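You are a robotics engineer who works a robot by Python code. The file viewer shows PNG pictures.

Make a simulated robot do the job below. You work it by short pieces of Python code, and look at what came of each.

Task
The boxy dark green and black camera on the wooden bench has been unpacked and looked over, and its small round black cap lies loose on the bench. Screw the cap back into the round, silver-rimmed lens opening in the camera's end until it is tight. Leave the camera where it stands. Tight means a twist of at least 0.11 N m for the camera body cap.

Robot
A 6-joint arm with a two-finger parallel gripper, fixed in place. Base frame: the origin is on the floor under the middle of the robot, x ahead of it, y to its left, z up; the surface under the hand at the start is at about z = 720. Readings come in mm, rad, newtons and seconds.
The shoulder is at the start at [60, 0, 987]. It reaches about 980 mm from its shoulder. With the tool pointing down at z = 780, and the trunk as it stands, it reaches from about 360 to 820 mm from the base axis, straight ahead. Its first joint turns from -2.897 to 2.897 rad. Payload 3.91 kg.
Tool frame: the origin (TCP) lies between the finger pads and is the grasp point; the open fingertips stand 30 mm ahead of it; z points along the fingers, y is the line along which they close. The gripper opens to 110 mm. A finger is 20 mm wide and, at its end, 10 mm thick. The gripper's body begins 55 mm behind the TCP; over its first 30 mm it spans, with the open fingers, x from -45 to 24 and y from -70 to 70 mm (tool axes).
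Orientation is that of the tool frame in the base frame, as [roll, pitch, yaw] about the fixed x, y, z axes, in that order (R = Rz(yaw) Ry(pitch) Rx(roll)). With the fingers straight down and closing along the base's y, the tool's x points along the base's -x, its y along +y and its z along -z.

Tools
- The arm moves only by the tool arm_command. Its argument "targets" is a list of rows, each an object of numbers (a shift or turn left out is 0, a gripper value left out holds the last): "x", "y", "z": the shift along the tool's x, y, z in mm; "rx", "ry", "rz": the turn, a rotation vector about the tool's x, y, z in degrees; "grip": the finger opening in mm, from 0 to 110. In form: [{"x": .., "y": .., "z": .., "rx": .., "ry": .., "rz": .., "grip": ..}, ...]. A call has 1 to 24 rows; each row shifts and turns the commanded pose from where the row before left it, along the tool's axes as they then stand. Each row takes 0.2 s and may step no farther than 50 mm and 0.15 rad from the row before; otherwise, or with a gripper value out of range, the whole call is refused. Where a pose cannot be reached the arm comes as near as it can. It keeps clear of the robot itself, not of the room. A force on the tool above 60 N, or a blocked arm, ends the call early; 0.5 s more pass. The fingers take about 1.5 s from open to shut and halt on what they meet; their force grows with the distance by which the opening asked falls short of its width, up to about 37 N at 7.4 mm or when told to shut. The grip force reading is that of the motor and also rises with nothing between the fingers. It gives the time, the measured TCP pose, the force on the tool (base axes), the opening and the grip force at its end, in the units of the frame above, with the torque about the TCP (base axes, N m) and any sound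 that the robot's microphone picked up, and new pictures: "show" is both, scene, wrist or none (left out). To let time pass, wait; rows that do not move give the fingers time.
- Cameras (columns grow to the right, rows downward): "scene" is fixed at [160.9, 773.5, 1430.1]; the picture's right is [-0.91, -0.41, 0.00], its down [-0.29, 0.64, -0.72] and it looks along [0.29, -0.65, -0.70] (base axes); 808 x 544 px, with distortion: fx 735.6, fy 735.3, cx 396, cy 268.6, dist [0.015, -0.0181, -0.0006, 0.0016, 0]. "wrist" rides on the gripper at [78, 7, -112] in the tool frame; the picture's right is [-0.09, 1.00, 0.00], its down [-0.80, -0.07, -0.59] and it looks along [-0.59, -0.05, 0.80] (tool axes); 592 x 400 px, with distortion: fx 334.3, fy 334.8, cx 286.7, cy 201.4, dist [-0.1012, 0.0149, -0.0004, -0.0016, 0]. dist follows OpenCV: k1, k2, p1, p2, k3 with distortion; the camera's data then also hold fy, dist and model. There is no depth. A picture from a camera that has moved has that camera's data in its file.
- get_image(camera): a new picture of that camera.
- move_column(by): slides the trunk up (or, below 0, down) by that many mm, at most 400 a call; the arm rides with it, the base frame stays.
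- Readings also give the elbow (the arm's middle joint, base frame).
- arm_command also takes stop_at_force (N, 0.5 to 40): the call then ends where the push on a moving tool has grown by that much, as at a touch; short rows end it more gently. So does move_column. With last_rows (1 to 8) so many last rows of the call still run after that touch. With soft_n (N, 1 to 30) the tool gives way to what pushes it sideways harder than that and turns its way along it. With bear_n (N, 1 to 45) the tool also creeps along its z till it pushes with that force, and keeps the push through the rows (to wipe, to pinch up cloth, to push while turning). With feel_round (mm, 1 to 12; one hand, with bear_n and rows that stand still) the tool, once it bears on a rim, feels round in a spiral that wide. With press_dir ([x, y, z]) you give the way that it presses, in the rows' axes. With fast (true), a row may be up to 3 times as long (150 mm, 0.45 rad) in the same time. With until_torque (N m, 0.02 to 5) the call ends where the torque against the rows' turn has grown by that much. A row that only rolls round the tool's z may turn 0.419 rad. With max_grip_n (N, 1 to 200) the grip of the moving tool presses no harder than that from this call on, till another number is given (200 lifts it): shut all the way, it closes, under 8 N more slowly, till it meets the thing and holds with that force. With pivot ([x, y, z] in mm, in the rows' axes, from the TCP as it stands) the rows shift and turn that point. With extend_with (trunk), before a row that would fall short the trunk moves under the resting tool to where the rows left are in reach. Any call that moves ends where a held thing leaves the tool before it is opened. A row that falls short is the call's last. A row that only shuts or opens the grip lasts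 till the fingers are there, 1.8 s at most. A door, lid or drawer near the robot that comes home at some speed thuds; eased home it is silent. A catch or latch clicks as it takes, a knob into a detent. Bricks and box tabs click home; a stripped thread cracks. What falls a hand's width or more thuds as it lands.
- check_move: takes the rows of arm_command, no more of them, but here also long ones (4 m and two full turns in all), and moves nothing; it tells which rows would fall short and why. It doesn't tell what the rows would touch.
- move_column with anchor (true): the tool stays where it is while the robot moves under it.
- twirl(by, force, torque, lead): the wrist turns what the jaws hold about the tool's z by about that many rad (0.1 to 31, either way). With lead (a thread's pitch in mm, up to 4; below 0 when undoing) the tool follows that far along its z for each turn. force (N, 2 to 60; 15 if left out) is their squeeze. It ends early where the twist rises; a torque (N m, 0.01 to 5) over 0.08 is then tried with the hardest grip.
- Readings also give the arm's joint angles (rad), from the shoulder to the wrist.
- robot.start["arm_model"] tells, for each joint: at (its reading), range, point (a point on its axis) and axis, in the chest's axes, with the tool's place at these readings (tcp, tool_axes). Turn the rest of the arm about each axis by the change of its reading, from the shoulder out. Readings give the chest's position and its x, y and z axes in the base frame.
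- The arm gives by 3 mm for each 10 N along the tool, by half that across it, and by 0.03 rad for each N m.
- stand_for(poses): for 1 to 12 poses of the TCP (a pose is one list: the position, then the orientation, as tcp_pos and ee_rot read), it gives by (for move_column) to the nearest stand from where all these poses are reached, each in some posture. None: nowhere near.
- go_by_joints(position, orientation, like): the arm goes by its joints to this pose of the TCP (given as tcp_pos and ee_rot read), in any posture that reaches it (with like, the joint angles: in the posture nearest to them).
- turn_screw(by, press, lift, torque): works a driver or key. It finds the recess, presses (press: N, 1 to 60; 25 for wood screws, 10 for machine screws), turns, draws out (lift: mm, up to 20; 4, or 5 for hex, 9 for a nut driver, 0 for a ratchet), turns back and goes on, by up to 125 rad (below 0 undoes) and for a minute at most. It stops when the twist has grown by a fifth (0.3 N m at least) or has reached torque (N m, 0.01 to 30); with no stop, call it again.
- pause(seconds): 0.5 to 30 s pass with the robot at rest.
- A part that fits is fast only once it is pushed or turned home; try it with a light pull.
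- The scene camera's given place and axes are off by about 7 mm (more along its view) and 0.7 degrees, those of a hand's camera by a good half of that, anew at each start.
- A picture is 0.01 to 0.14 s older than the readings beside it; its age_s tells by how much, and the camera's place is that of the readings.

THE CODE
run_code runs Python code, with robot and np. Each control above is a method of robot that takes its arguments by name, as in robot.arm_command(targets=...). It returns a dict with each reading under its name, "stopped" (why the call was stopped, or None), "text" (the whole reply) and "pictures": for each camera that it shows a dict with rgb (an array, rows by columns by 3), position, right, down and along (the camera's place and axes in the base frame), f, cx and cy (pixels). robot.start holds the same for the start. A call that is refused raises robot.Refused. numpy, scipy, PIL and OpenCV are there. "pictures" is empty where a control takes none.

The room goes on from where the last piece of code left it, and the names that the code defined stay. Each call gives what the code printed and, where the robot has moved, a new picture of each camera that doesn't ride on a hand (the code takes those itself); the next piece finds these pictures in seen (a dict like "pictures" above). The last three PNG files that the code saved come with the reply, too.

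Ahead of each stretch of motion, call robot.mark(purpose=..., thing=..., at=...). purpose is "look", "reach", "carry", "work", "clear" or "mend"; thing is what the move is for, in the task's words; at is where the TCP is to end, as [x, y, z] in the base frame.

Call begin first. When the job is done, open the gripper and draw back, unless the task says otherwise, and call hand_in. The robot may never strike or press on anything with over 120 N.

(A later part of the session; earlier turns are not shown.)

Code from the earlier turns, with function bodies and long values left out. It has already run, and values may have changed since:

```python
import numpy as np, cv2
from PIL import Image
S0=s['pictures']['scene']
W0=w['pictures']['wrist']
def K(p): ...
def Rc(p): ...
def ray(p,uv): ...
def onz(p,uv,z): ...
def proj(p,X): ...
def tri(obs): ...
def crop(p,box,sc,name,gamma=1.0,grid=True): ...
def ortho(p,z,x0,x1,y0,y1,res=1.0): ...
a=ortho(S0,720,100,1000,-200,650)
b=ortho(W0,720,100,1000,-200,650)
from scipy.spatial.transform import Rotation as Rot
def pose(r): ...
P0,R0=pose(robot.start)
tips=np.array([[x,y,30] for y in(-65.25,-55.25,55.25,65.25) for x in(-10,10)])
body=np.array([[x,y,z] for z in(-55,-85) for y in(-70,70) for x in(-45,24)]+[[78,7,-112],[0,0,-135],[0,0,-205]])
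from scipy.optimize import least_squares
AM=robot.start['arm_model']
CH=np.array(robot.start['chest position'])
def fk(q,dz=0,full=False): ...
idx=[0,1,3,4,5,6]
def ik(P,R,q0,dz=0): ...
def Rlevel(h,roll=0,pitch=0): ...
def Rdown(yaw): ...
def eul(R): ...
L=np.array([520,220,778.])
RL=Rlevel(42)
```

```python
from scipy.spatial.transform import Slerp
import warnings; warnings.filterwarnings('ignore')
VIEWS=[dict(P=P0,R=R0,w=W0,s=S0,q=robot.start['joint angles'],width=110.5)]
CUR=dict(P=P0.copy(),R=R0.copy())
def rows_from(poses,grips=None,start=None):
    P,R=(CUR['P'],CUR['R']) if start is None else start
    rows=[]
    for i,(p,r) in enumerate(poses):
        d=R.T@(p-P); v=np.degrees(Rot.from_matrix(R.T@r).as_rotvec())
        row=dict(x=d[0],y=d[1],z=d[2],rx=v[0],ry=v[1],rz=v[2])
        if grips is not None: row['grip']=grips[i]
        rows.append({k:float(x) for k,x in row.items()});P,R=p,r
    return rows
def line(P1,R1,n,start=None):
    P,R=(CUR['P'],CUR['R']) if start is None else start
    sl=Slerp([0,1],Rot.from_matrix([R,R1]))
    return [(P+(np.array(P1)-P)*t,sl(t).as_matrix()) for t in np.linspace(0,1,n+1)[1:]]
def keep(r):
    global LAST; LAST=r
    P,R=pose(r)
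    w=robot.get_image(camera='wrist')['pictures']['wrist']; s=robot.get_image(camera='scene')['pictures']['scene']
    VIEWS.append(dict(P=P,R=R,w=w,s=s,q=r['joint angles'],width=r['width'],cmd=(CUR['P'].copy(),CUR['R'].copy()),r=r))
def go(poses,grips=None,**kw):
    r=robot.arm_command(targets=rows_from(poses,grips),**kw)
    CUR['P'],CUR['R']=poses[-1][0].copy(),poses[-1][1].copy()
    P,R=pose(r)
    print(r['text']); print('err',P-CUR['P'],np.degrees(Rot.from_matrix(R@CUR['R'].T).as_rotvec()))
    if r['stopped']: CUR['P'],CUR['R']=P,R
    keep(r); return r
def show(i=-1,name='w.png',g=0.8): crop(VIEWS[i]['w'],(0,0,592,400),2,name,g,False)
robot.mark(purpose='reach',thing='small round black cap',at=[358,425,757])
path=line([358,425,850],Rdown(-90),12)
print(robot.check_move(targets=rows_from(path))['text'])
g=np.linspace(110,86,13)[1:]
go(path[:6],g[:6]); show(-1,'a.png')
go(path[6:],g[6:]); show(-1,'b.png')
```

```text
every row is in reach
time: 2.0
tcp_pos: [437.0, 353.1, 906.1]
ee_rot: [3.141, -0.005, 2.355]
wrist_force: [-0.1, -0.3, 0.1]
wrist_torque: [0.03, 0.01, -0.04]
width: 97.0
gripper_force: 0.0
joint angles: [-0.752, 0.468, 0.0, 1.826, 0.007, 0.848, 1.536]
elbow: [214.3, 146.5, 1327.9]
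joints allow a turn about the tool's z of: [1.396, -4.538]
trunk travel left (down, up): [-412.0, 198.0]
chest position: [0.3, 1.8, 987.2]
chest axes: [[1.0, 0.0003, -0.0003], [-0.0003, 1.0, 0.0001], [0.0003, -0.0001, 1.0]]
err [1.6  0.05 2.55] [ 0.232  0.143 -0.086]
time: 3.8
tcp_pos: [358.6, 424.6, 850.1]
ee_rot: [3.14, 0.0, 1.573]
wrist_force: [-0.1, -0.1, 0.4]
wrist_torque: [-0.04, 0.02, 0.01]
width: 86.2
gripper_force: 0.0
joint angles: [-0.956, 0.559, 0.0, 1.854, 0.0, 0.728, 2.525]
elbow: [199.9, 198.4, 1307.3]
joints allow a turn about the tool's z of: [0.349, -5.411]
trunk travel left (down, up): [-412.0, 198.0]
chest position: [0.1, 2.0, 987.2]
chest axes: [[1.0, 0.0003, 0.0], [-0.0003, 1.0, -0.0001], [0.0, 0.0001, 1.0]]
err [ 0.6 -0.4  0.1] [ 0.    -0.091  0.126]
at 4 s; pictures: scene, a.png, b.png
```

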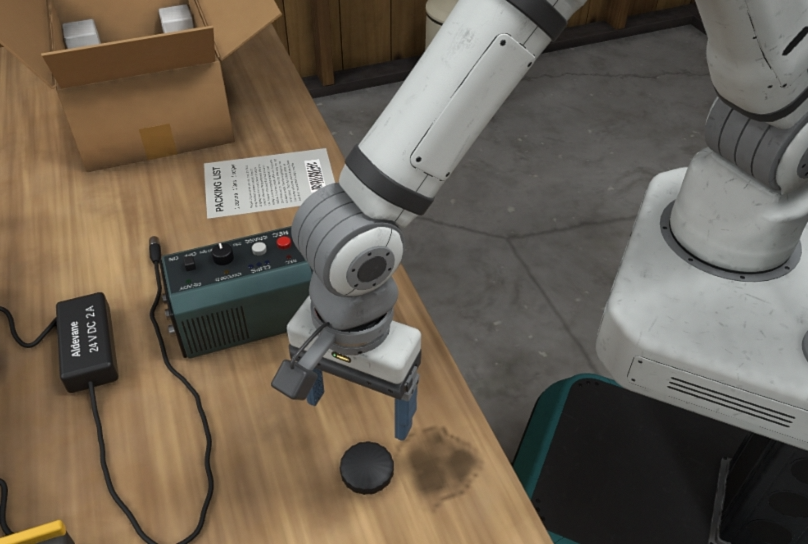

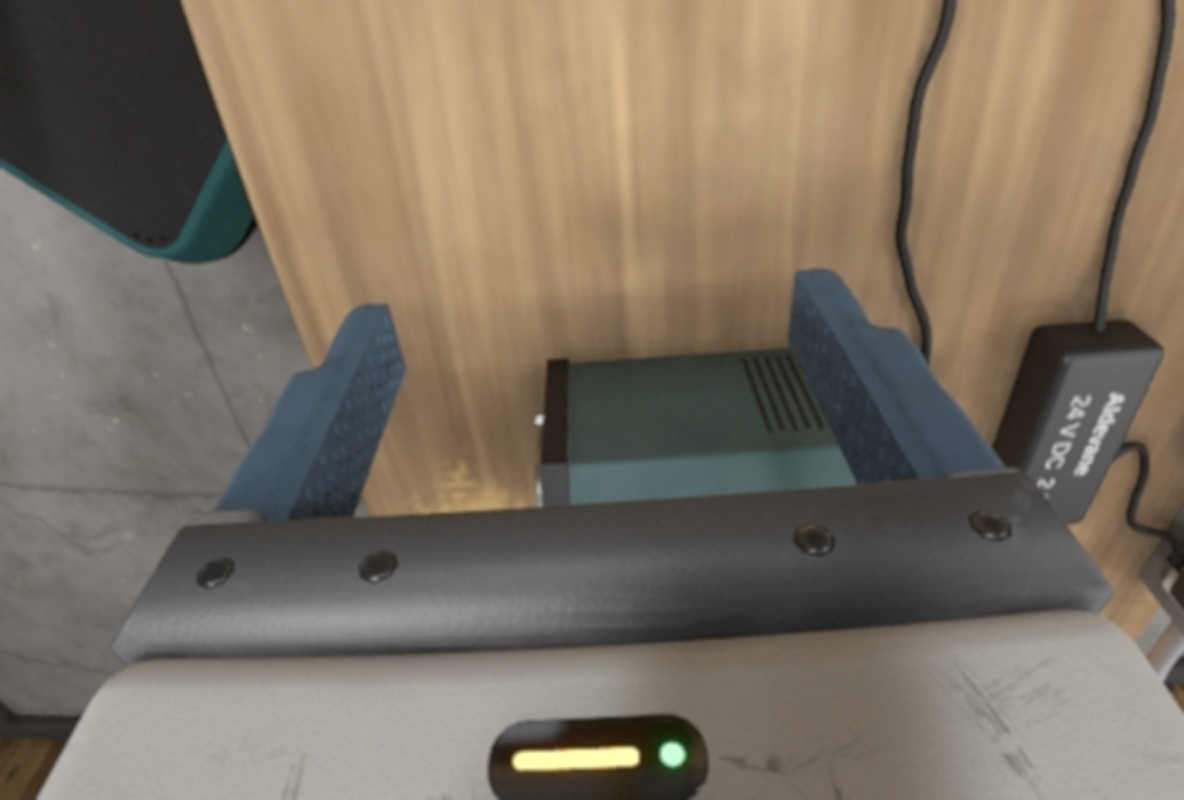

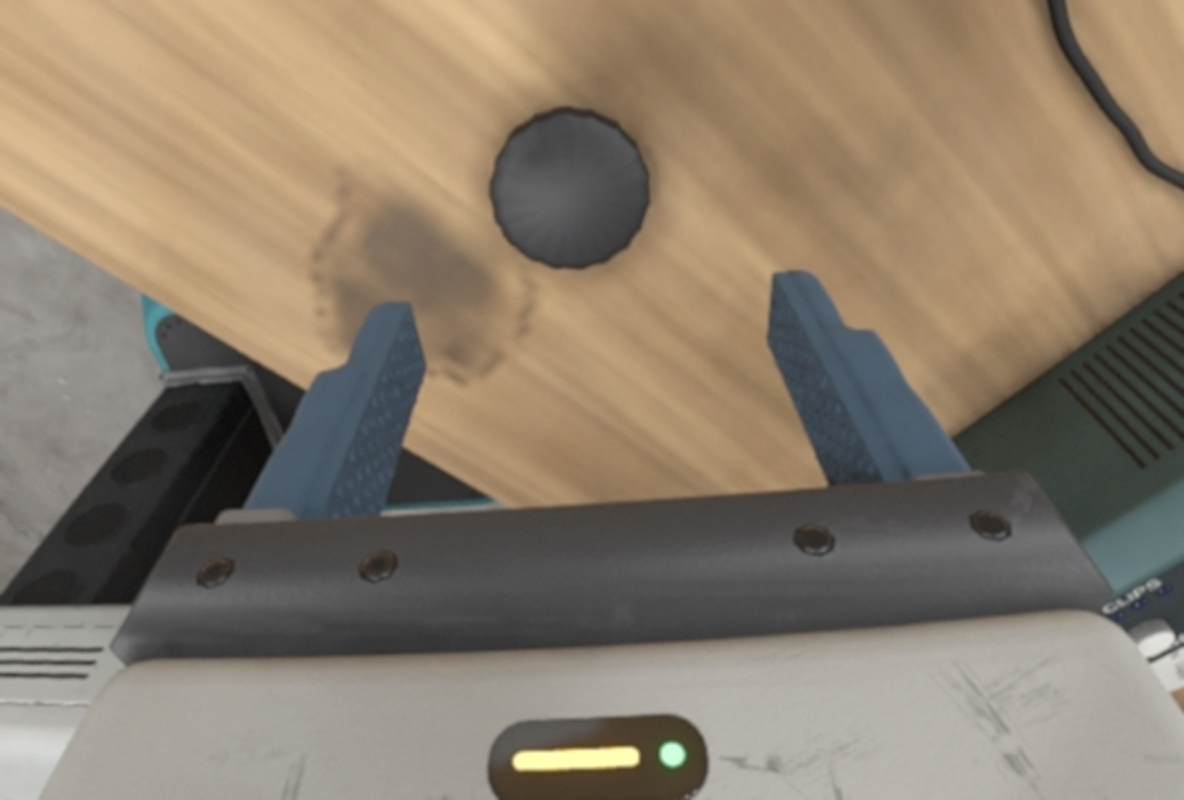

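```python
V=VIEWS
crop(V[2]['s'],(265,300,435,450),7,'a.png',0.7)
crop(V[1]['s'],(130,80,420,380),4,'b.png',0.7)
crop(V[1]['w'],(250,120,592,280),4,'c.png',0.7)
for v in V:
    print(v['R'].T@(v['w']['position']-v['P']), (v['R'].T@Rc(v['w'])).T.ravel())
```

```text
[  76.709    6.678 -113.427] [-0.088  0.996 -0.002 -0.801 -0.072 -0.595 -0.592 -0.051  0.804]
[  79.338    6.336 -111.501] [-0.089  0.996  0.    -0.801 -0.072 -0.594 -0.591 -0.053  0.805]
[  77.984    7.45  -112.088] [-0.088  0.996 -0.001 -0.802 -0.071 -0.593 -0.59  -0.051  0.805]
at 4 s; pictures: a.png, b.png, c.png
```

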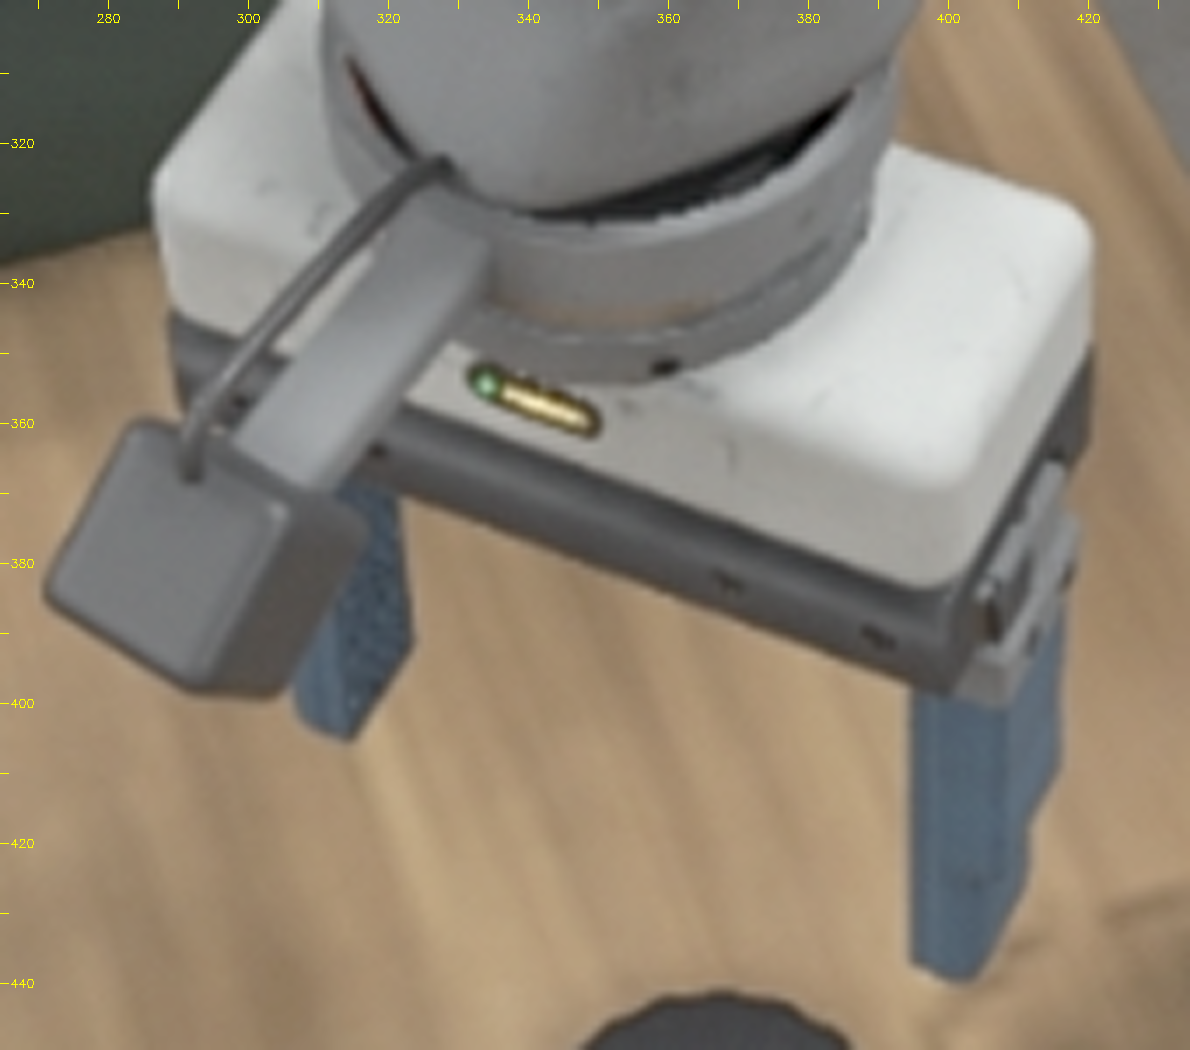

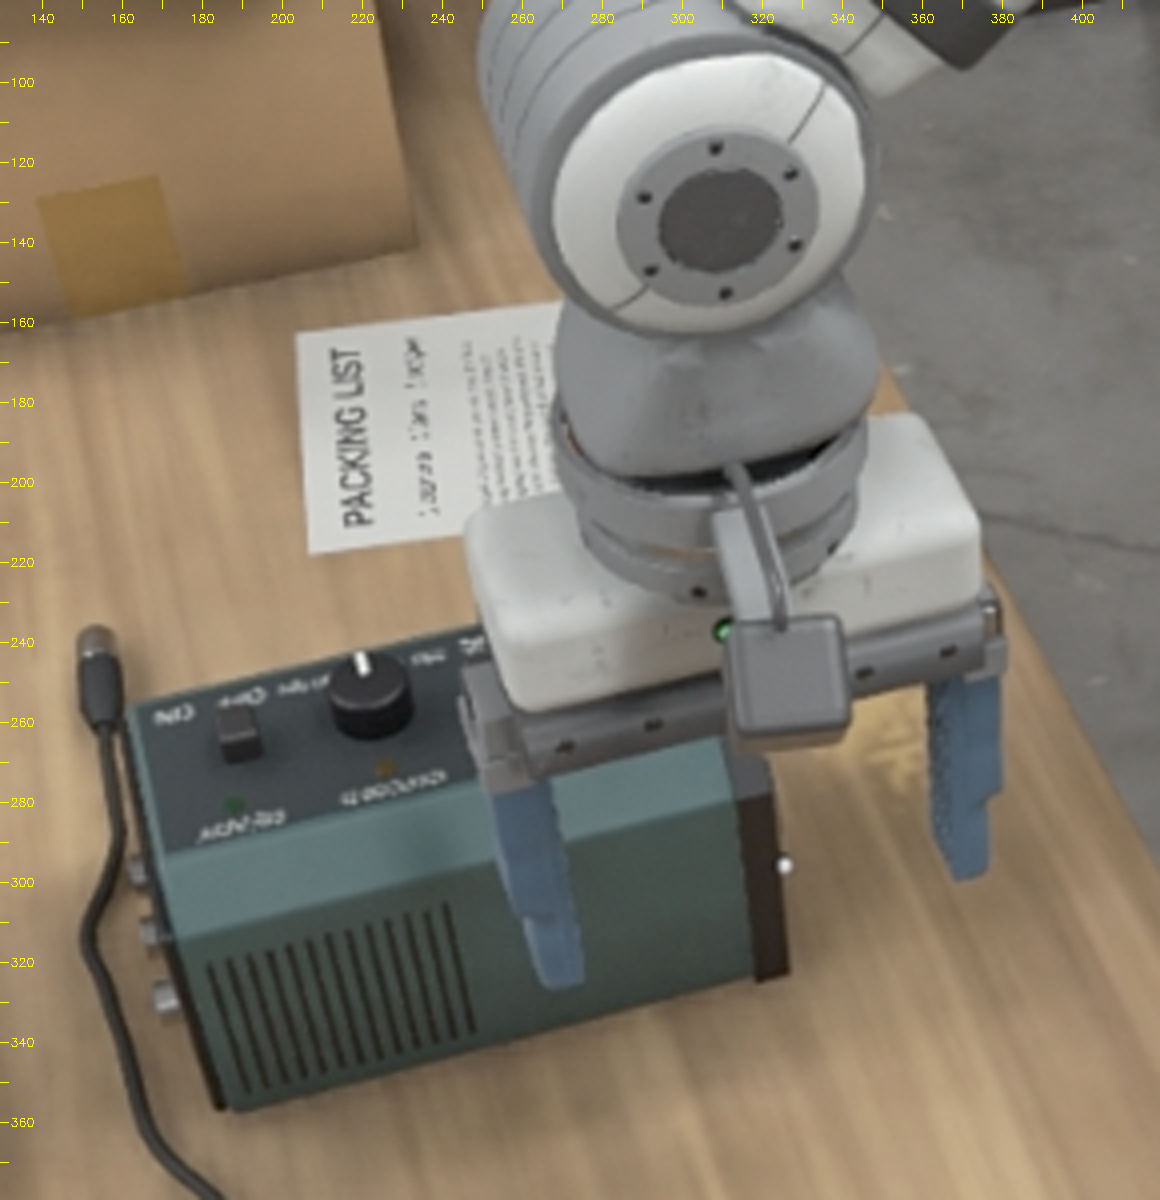

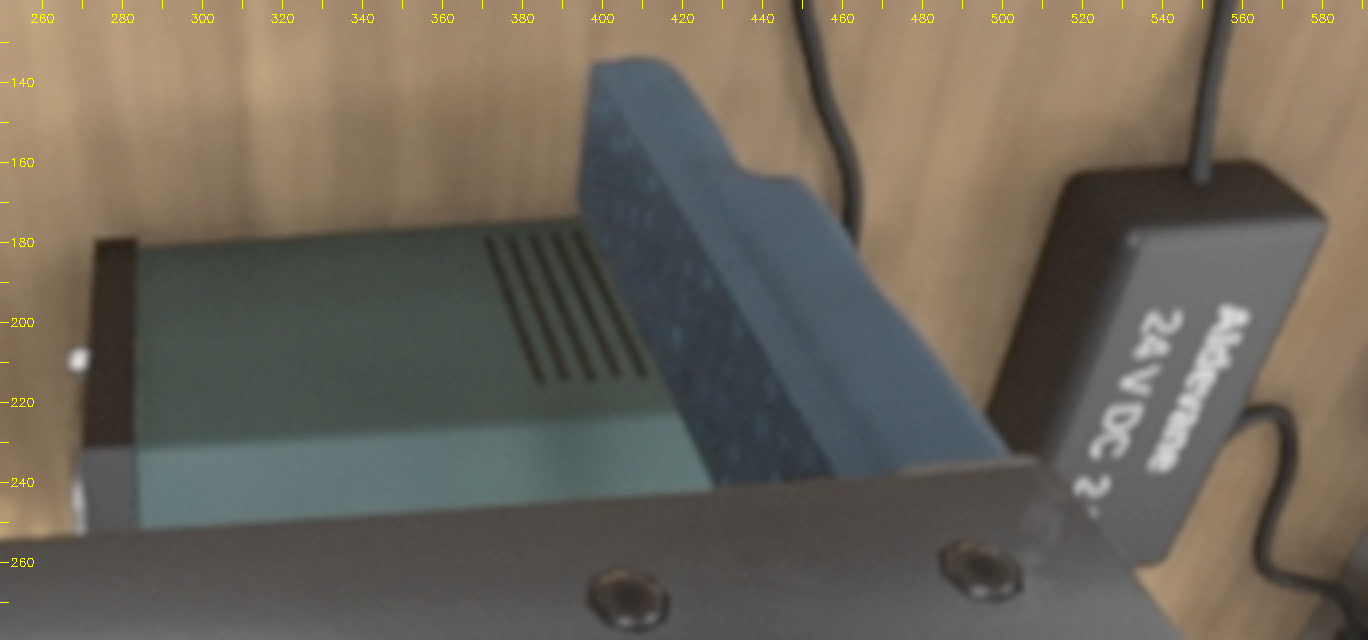

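```python
Rt0=np.array(AM['tool_axes']).T; u,_,vt=np.linalg.svd(Rt0);Rt0=u@vt
def orth(M): u,_,vt=np.linalg.svd(M);return u@vt
MR=orth(np.mean([v['R'].T@Rc(v['w']) for v in V],0)); MT=np.array([77.9,7.1,-112.2])
def hand(v):
    R=orth(Rc(v['w']))@MR.T; return v['w']['position']-R@MT,R
for v in V: print(hand(v)[0],v['P'],eul(hand(v)[1]))
from scipy.ndimage import map_coordinates
def contour(p,c,r0,r1,angs):
    g=p['rgb'].astype(float); g=g[...,0]
    out=[]
    for a in angs:
        rr=np.arange(r0,r1,.1);d=np.array([np.cos(a),np.sin(a)]);pts=c+rr[:,None]*d
        val=map_coordinates(g,[pts[:,1],pts[:,0]],order=3,mode='nearest');k=np.argmax(np.gradient(val));out.append(pts[k])
    return np.array(out)
angs=np.linspace(0,2*np.pi,72,endpoint=False)
cS=contour(S0,np.array([366.5,467.]),22,31,angs); cW=contour(V[2]['w'],np.array([284.5,93.5]),35,46,angs)
print(cv2.fitEllipse(cS.astype('f4')),cv2.fitEllipse(cW.astype('f4')))
crop(V[2]['w'],(140,40,440,210),5,'a.png',0.7)
crop(S0,(325,410,495,520),8,'b.png',0.7)
crop(V[2]['w'],(470,120,592,340),5,'c.png',0.7)
```

```text
[514.134 280.838 958.415] [512.8 281.1 957.1] [3.1411120237718433, 0.0002380611545218514, -3.1405105227070815]
[435.292 353.437 905.418] [437.  353.1 906.1] [-3.141041127347503, -0.00497016328582256, 2.3539778823076207]
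[358.999 424.824 849.89 ] [358.6 424.6 850.1] [3.1399335641483845, -0.0012670593461048263, 1.5735347922633784]
((366.3945617675781, 467.56671142578125), (52.81291580200195, 54.767818450927734), 74.42286682128906) ((284.4727478027344, 93.89836120605469), (79.9779281616211, 81.17467498779297), 176.78082275390625)
at 4 s; pictures: a.png, b.png, c.png
```

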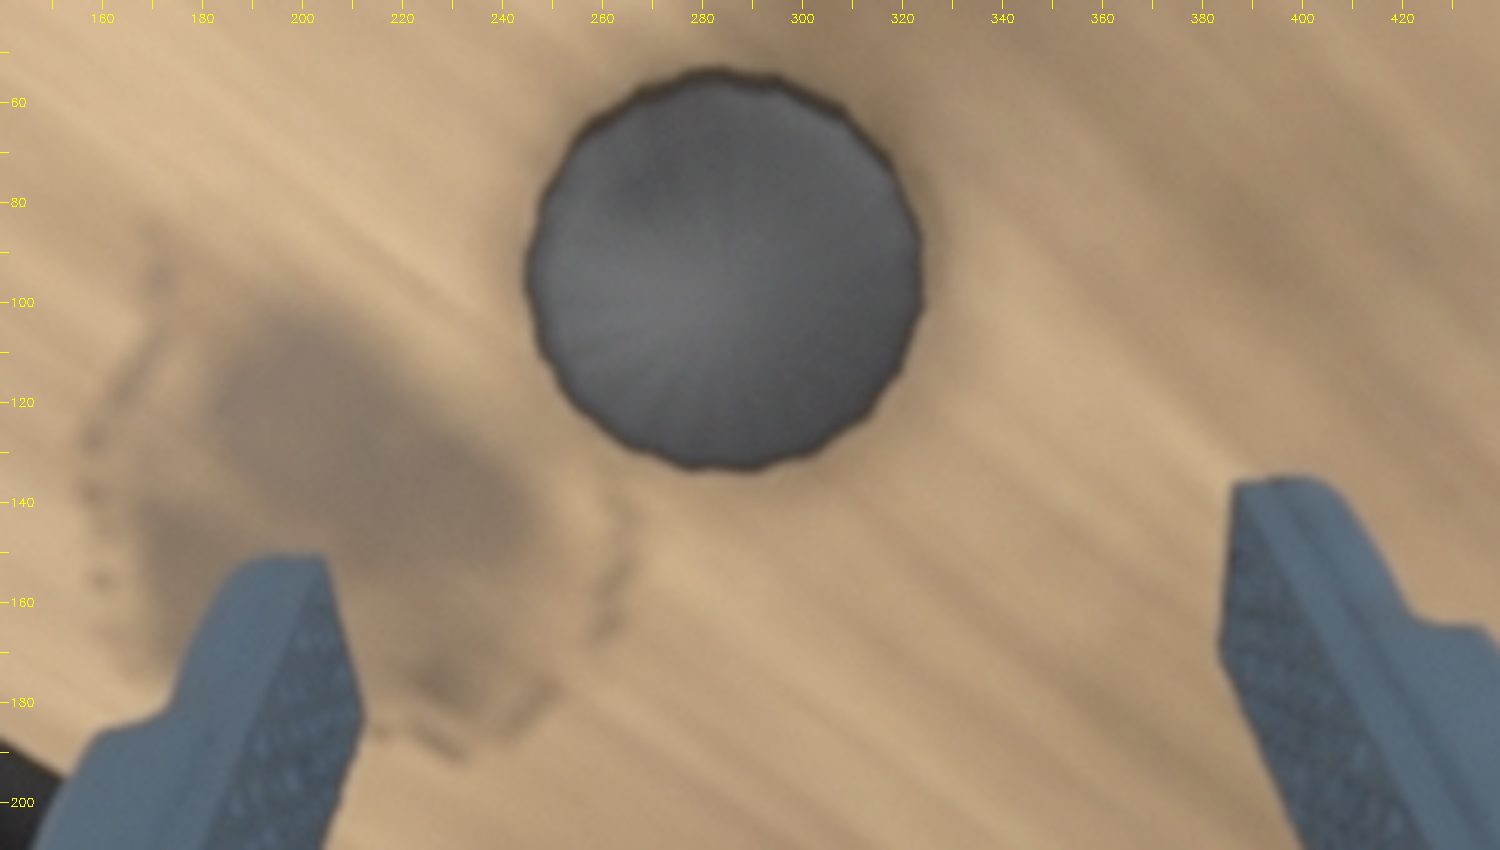

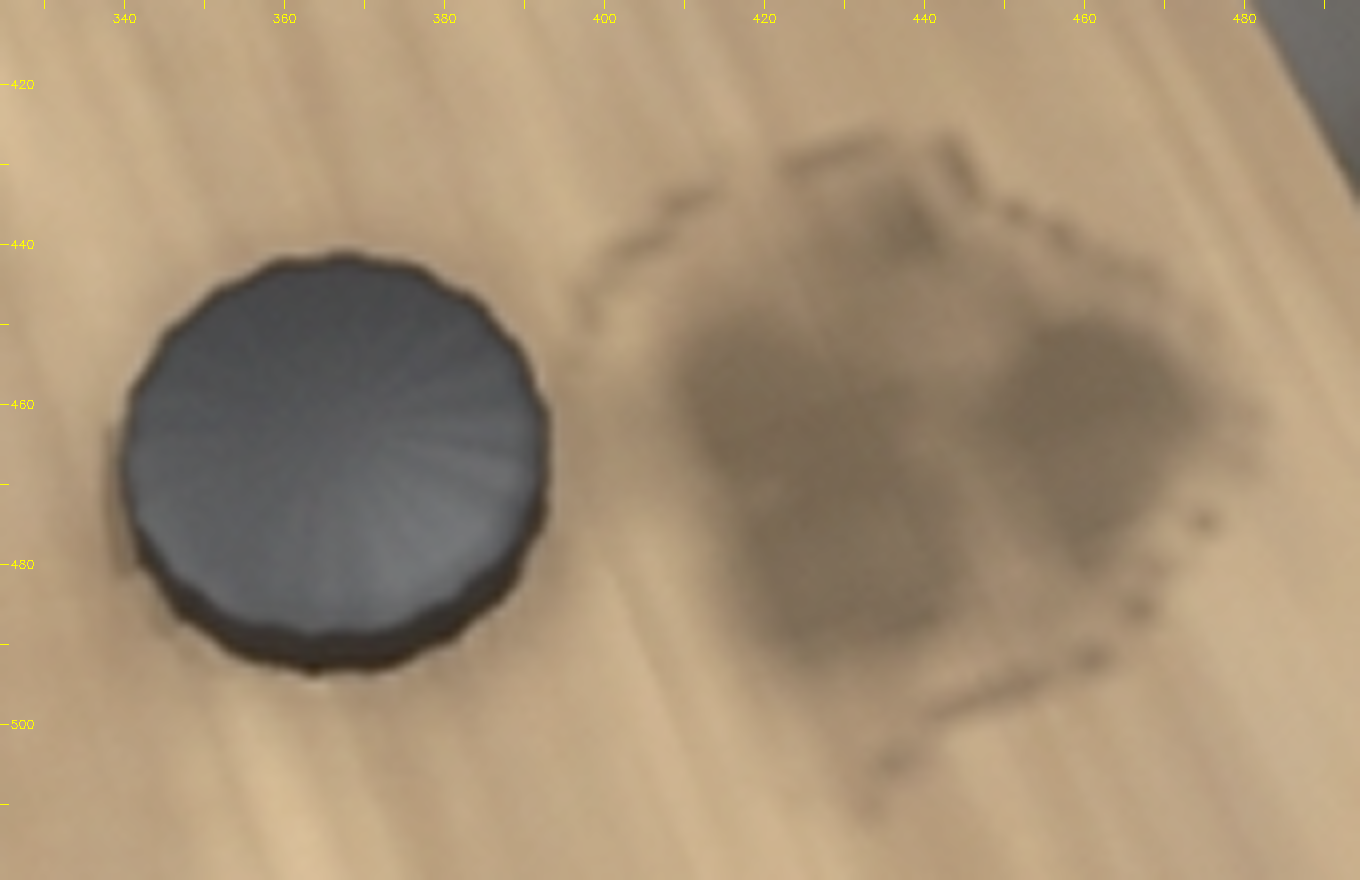

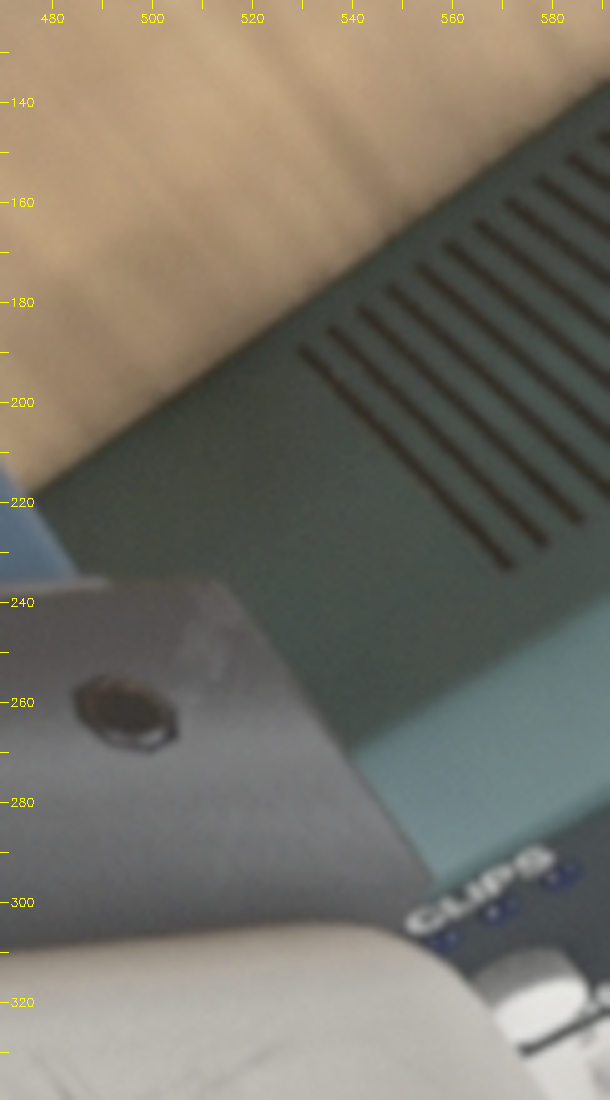

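```python
WP={ 'A':{'s':(327.2,323.0),0:(265.1,38.3),1:(273.25,179.25)},
 'B':{'s':(318.3,325.3),0:(273.7,45.7),1:(284,179)},
 'C':{'s':(322.7,277.8),0:(259.3,59.7),1:(270.25,231.25)},
 'D':{'s':(313.2,279.8),0:(269.9,68.1),1:(283,231)},
 'btn':{'s':(325.7,295.8),0:(255.1,51.5),1:(269,209.5)},
 'vt':{'s':(241,305.3),1:(385,215.75),2:(571.3,233.3)},
 'vb':{'s':(248,337.7),1:(371.25,178.75),2:(529.3,188.9)},
 'red':{'s':(283.3,241.0),0:(246.3,146.3)},
 'white':{'s':(258.5,247.0),0:(275.6,166.8),2:(577.3,321.5)},
 'recled':{'s':(288.2,256.3),0:(264.5,122.7)},
 'ready':{'s':(188.2,280.7),0:(365.5,201.7)},
 'expo':{'s':(226,271.5),0:(332.5,174.9)},
 'b1':{'s':(266.5,261.7),0:(290,142.5),2:(557.5,308)},
 'b2':{'s':(258.3,263.8),0:(299.1,149.5),2:(569.3,301.5)},
 'b3':{'s':(250.2,265.8),0:(308.1,156.1),2:(581.7,294.3)},
 'T_p1':{'s':(339,200.0),0:(90.7,150.8)},
 'T_p2':{'s':(206.7,218),0:(213.9,241.2)},
 'T_p3':{'s':(326,147.8),0:(44.7,210.8)},
 'T_s1':{'s':(475,474.6),2:(159.7,155.7)},
 'T_s2':{'s':(466.9,485.6),2:(157.5,138.3)},
 'T_s3':{'s':(461.1,491.8),2:(158.1,127.3)},
 'T_s4':{'s':(444.3,430.3),2:(226.5,188.5)},
 'T_s5':{'s':(436,504.9),2:(171,94.7)},
 'T_s6':{'s':(409.4,434.9),2:(261,164.5)},
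 'captop':{'s':(366.4,464.9),2:(284.6,95.5)},
}
HP={'s1':{'w':(494.7,262),0:(272.3,163.3),1:(270.75,266),2:(298.8,356.9)},
 's2':{'w':(406.5,269.2),0:(283.7,150.9),1:(292.75,260.5),2:(318.4,363.9)},
 's3':{'w':(188.6,282.6),0:(309.3,123.9),1:(345.75,247.5),2:(368.6,382.5)},
 's4':{'w':(107.3,285.8),0:(319.1,113.9),1:(366.5,242.25),2:(390.1,390.5)},
 'led':{'w':(336,376.7),0:(291.9,120.7),1:(310.75,237.25),2:(333.9,354.4)}}
# finger tips: (view,cam,sx,sy,uv)
FT=[(0,'w',1,-1,(180.5,152.6)),(0,'w',-1,-1,(190.2,184.5)),(0,'w',1,1,(410.7,134)),(0,'w',-1,1,(406.8,168)),
 (1,'w',1,1,(397.3,135.3)),(1,'w',-1,1,(394,169.3)),
 (2,'w',1,-1,(204.3,150.6)),(2,'w',-1,-1,(212.7,182.9)),(2,'w',1,1,(386.1,136.1)),(2,'w',-1,1,(383,170)),
 (0,'s',-1,-1,(304.3,173.9)),(1,'s',1,1,(275.25,325.25)),(1,'s',1,-1,(368.25,300)),(1,'s',-1,-1,(362.5,287)),
 (2,'s',1,1,(314.8,405.8)),(2,'s',-1,1,(323.6,391.9)),(2,'s',1,-1,(394.6,437.2))]
WID={0:110,1:98,2:86}
def pj(p,R,t,X):
    c=(np.atleast_2d(X)-t)@R; n=c[:,:2]/c[:,2:]
    r2=(n**2).sum(1);k1,k2,p1,p2,k3=p['dist'];f=1+k1*r2+k2*r2**2
    xd=n[:,0]*f+2*p1*n[:,0]*n[:,1]+p2*(r2+2*n[:,0]**2); yd=n[:,1]*f+p1*(r2+2*n[:,1]**2)+2*p2*n[:,0]*n[:,1]
    return np.c_[xd*p['f']+p['cx'],yd*p['fy']+p['cy']]
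rv=lambda v:Rot.from_rotvec(v).as_matrix()
def bundle(extra=None,init={},verbose=True):
    global SOL,COV
    par=dict(sr=np.zeros(3),st=np.zeros(3),wr=np.zeros(3),wt=np.zeros(3),tz=np.array([720.]),fx=np.array([9.3]),fo=np.zeros(1),scr=np.array([24,47,26,-60.]),led=np.array([24,9,-90.]))
    for i in range(len(V)): par['h%d'%i]=np.zeros(6)
    for k,o in WP.items():
        if k.startswith('T_'):
            c=list(o)[0]; par[k]=onz(S0 if c=='s' else V[c]['w'],o[c],720)[:2]
        else: par[k]=tri([(S0 if c=='s' else V[c]['w'],uv) for c,uv in o.items()])[0]
    par.update({k:np.array(v,float) for k,v in init.items()})
    keys=list(par);sl={};n=0
    for k in keys: sl[k]=slice(n,n+len(par[k]));n+=len(par[k])
    H0=[hand(v) for v in V];RS=orth(Rc(S0))
    def f(x,names=False):
        g={k:x[sl[k]] for k in keys};out=[]
        Rs=RS@rv(g['sr']);ts=S0['position']+RS@g['st'];Rw=MR@rv(g['wr']);tw=MT+g['wt']
        H=[(h[0]+g['h%d'%i][:3],h[1]@rv(g['h%d'%i][3:])) for i,h in enumerate(H0)]
        def P(c,X):
            if c=='s': return pj(S0,Rs,ts,X)
            if c=='w': return pj(W0,Rw,tw,X)
            return pj(W0,H[c][1]@Rw,H[c][0]+H[c][1]@tw,X)
        out+=[('prior',np.r_[g['sr']/.009,g['st']/[5,5,9],g['wr']/.005,g['wt']/3,(g['tz']-720)/6,(g['fx']-9.5)/1,g['fo']/.4])]
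        for i in range(len(V)): out.append(('h%d'%i,g['h%d'%i]/[.25,.25,.25,.0007,.0007,.0007]))
        for k,o in WP.items():
            X=np.r_[g[k],g['tz']] if k.startswith('T_') else g[k]
            for c,uv in o.items(): out.append(((k,c),(P(c,X)[0]-uv)/.5))
        s=g['scr'];hp=dict(s1=[s[0],s[1],s[3]],s2=[s[0],s[2],s[3]],s3=[s[0],-s[2],s[3]],s4=[s[0],-s[1],s[3]],led=g['led'])
        for k,o in HP.items():
            X=np.array(hp[k])
            for c,uv in o.items(): out.append(((k,c),((P('w',X) if c=='w' else P('s',H[c][0]+H[c][1]@X))[0]-uv)/.5))
        for i,c,sx,sy,uv in FT:
            X=np.array([sx*g['fx'][0],sy*(WID[i]/2+g['fo'][0]),30])
            out.append((('f',i,c,sx,sy),((P('w',X) if c=='w' else P('s',H[i][0]+H[i][1]@X))[0]-uv)/.6))
        if extra: out+=extra(g,P,H)
        return out if names else np.concatenate([o[1] for o in out])
    s=least_squares(f,np.concatenate([par[k] for k in keys]),loss='soft_l1',f_scale=2,x_scale='jac')
    COV=np.linalg.pinv(s.jac.T@s.jac);sd=np.sqrt(np.diag(COV))
    SOL={k:s.x[sl[k]] for k in keys}
    if verbose:
        for k in keys:
            if not k.startswith('T_') : print(k,SOL[k],'+-',sd[sl[k]])
        print('rms',np.sqrt(np.mean(s.fun**2)),[(n,r.round(1)) for n,r in f(s.x,True) if np.abs(r).max()>2.5])
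def camS(p=None):
    p=dict(S0 if p is None else p);RS=orth(Rc(S0));R=RS@rv(SOL['sr']);p['position']=S0['position']+RS@SOL['st'];p['right'],p['down'],p['along']=R.T;return p
def handc(i):
    i=i%len(V);P,R=hand(V[i]);h=SOL.get('h%d'%i,np.zeros(6));return P+h[:3],R@rv(h[3:])
def camW(i,tool=False):
    p=dict(V[i]['w']);P,R=(np.zeros(3),np.eye(3)) if tool else handc(i)
    p['position']=P+R@(MT+SOL['wt']);p['right'],p['down'],p['along']=(R@MR@rv(SOL['wr'])).T;return p
bundle()
```

```text
sr [-0.01  -0.004 -0.003] +- [0.002 0.001 0.001]
st [  3.073   6.36  -22.621] +- [1.026 1.35  1.663]
wr [-0.002 -0.003  0.001] +- [0.002 0.001 0.001]
wt [ 4.033 -3.81  -2.651] +- [0.405 0.147 0.561]
tz [718.003] +- [1.051]
fx [9.472] +- [0.106]
fo [0.89] +- [0.196]
scr [ 22.932  45.951  25.242 -64.052] +- [0.329 0.2   0.128 0.519]
led [ 24.13    6.555 -88.043] +- [0.522 0.119 0.567]
h0 [-0.358 -0.204 -0.041 -0.     0.     0.   ] +- [0.308 0.267 0.239 0.001 0.001 0.001]
h1 [ 0.845  0.686 -0.089 -0.     0.    -0.   ] +- [0.302 0.32  0.237 0.001 0.001 0.001]
h2 [-0.13  -0.256  0.139  0.    -0.    -0.   ] +- [0.248 0.277 0.252 0.001 0.001 0.001]
A [492.191 256.781 718.789] +- [0.622 0.673 1.414]
B [500.423 264.591 718.84 ] +- [0.668 0.669 1.444]
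C [492.98  256.493 801.814] +- [0.575 0.583 1.085]
D [500.642 264.235 802.357] +- [0.567 0.551 1.056]
btn [494.679 249.893 762.732] +- [0.601 0.644 1.249]
vt [566.345 327.257 789.288] +- [1.111 0.906 1.272]
vb [565.58  328.073 730.115] +- [1.278 1.07  1.771]
red [555.947 238.773 824.158] +- [0.882 0.686 1.445]
white [577.843 261.195 824.883] +- [0.686 0.608 0.826]
recled [538.833 255.989 819.455] +- [0.763 0.597 1.346]
ready [625.494 341.262 819.867] +- [0.882 0.537 1.099]
expo [592.976 310.135 820.083] +- [0.828 0.527 1.149]
b1 [558.322 274.89  819.015] +- [0.597 0.535 0.793]
b2 [565.485 282.009 818.962] +- [0.614 0.533 0.79 ]
b3 [572.705 289.319 818.793] +- [0.625 0.525 0.788]
captop [353.068 425.776 727.07 ] +- [0.445 1.027 2.483]
rms 0.6140750545159341 [('prior', array([-1.1, -0.4, -0.3,  0.6,  1.3, -2.5, -0.4, -0.6,  0.2,  1.3, -1.3,
       -0.9, -0.3, -0. ,  2.2])), ('h1', array([ 3.4,  2.7, -0.4, -0.1,  0. , -0.1]))]
at 4 s; pictures: none, as the robot has not moved
```

```python
robot.mark(purpose='reach',thing='small round black cap',at=[353,426,754])
go(line([352.5,426,775],Rdown(-90),4),np.linspace(86,74,5)[1:]); WID[3]=74
print(hand(V[-1]))
crop(V[-1]['w'],(180,60,420,220),6,'a.png',0.6)
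crop(V[-1]['s'],(280,360,450,510),7,'b.png',0.7)
show()
```

```text
time: 5.2
tcp_pos: [354.1, 426.2, 776.1]
ee_rot: [-3.142, 0.002, 1.572]
wrist_force: [-0.7, 0.5, -0.2]
wrist_torque: [0.01, -0.05, 0.02]
width: 74.8
gripper_force: 0.2
joint angles: [-0.967, 0.695, 0.0, 1.873, -0.002, 0.574, 2.539]
elbow: [221.5, 235.9, 1267.8]
joints allow a turn about the tool's z of: [0.349, -5.411]
trunk travel left (down, up): [-412.0, 198.0]
chest position: [0.2, 1.9, 987.2]
chest axes: [[1.0, 0.0003, -0.0001], [-0.0003, 1.0, 0.0001], [0.0001, -0.0001, 1.0]]
err [1.6 0.2 1.1] [-0.115 -0.023  0.069]
(array([354.561, 425.259, 774.84 ]), array([[-0.001,  1.   , -0.001],
       [ 1.   ,  0.001, -0.003],
       [-0.003, -0.001, -1.   ]]))
at 5 s; pictures: scene, a.png, b.png, w.png
```

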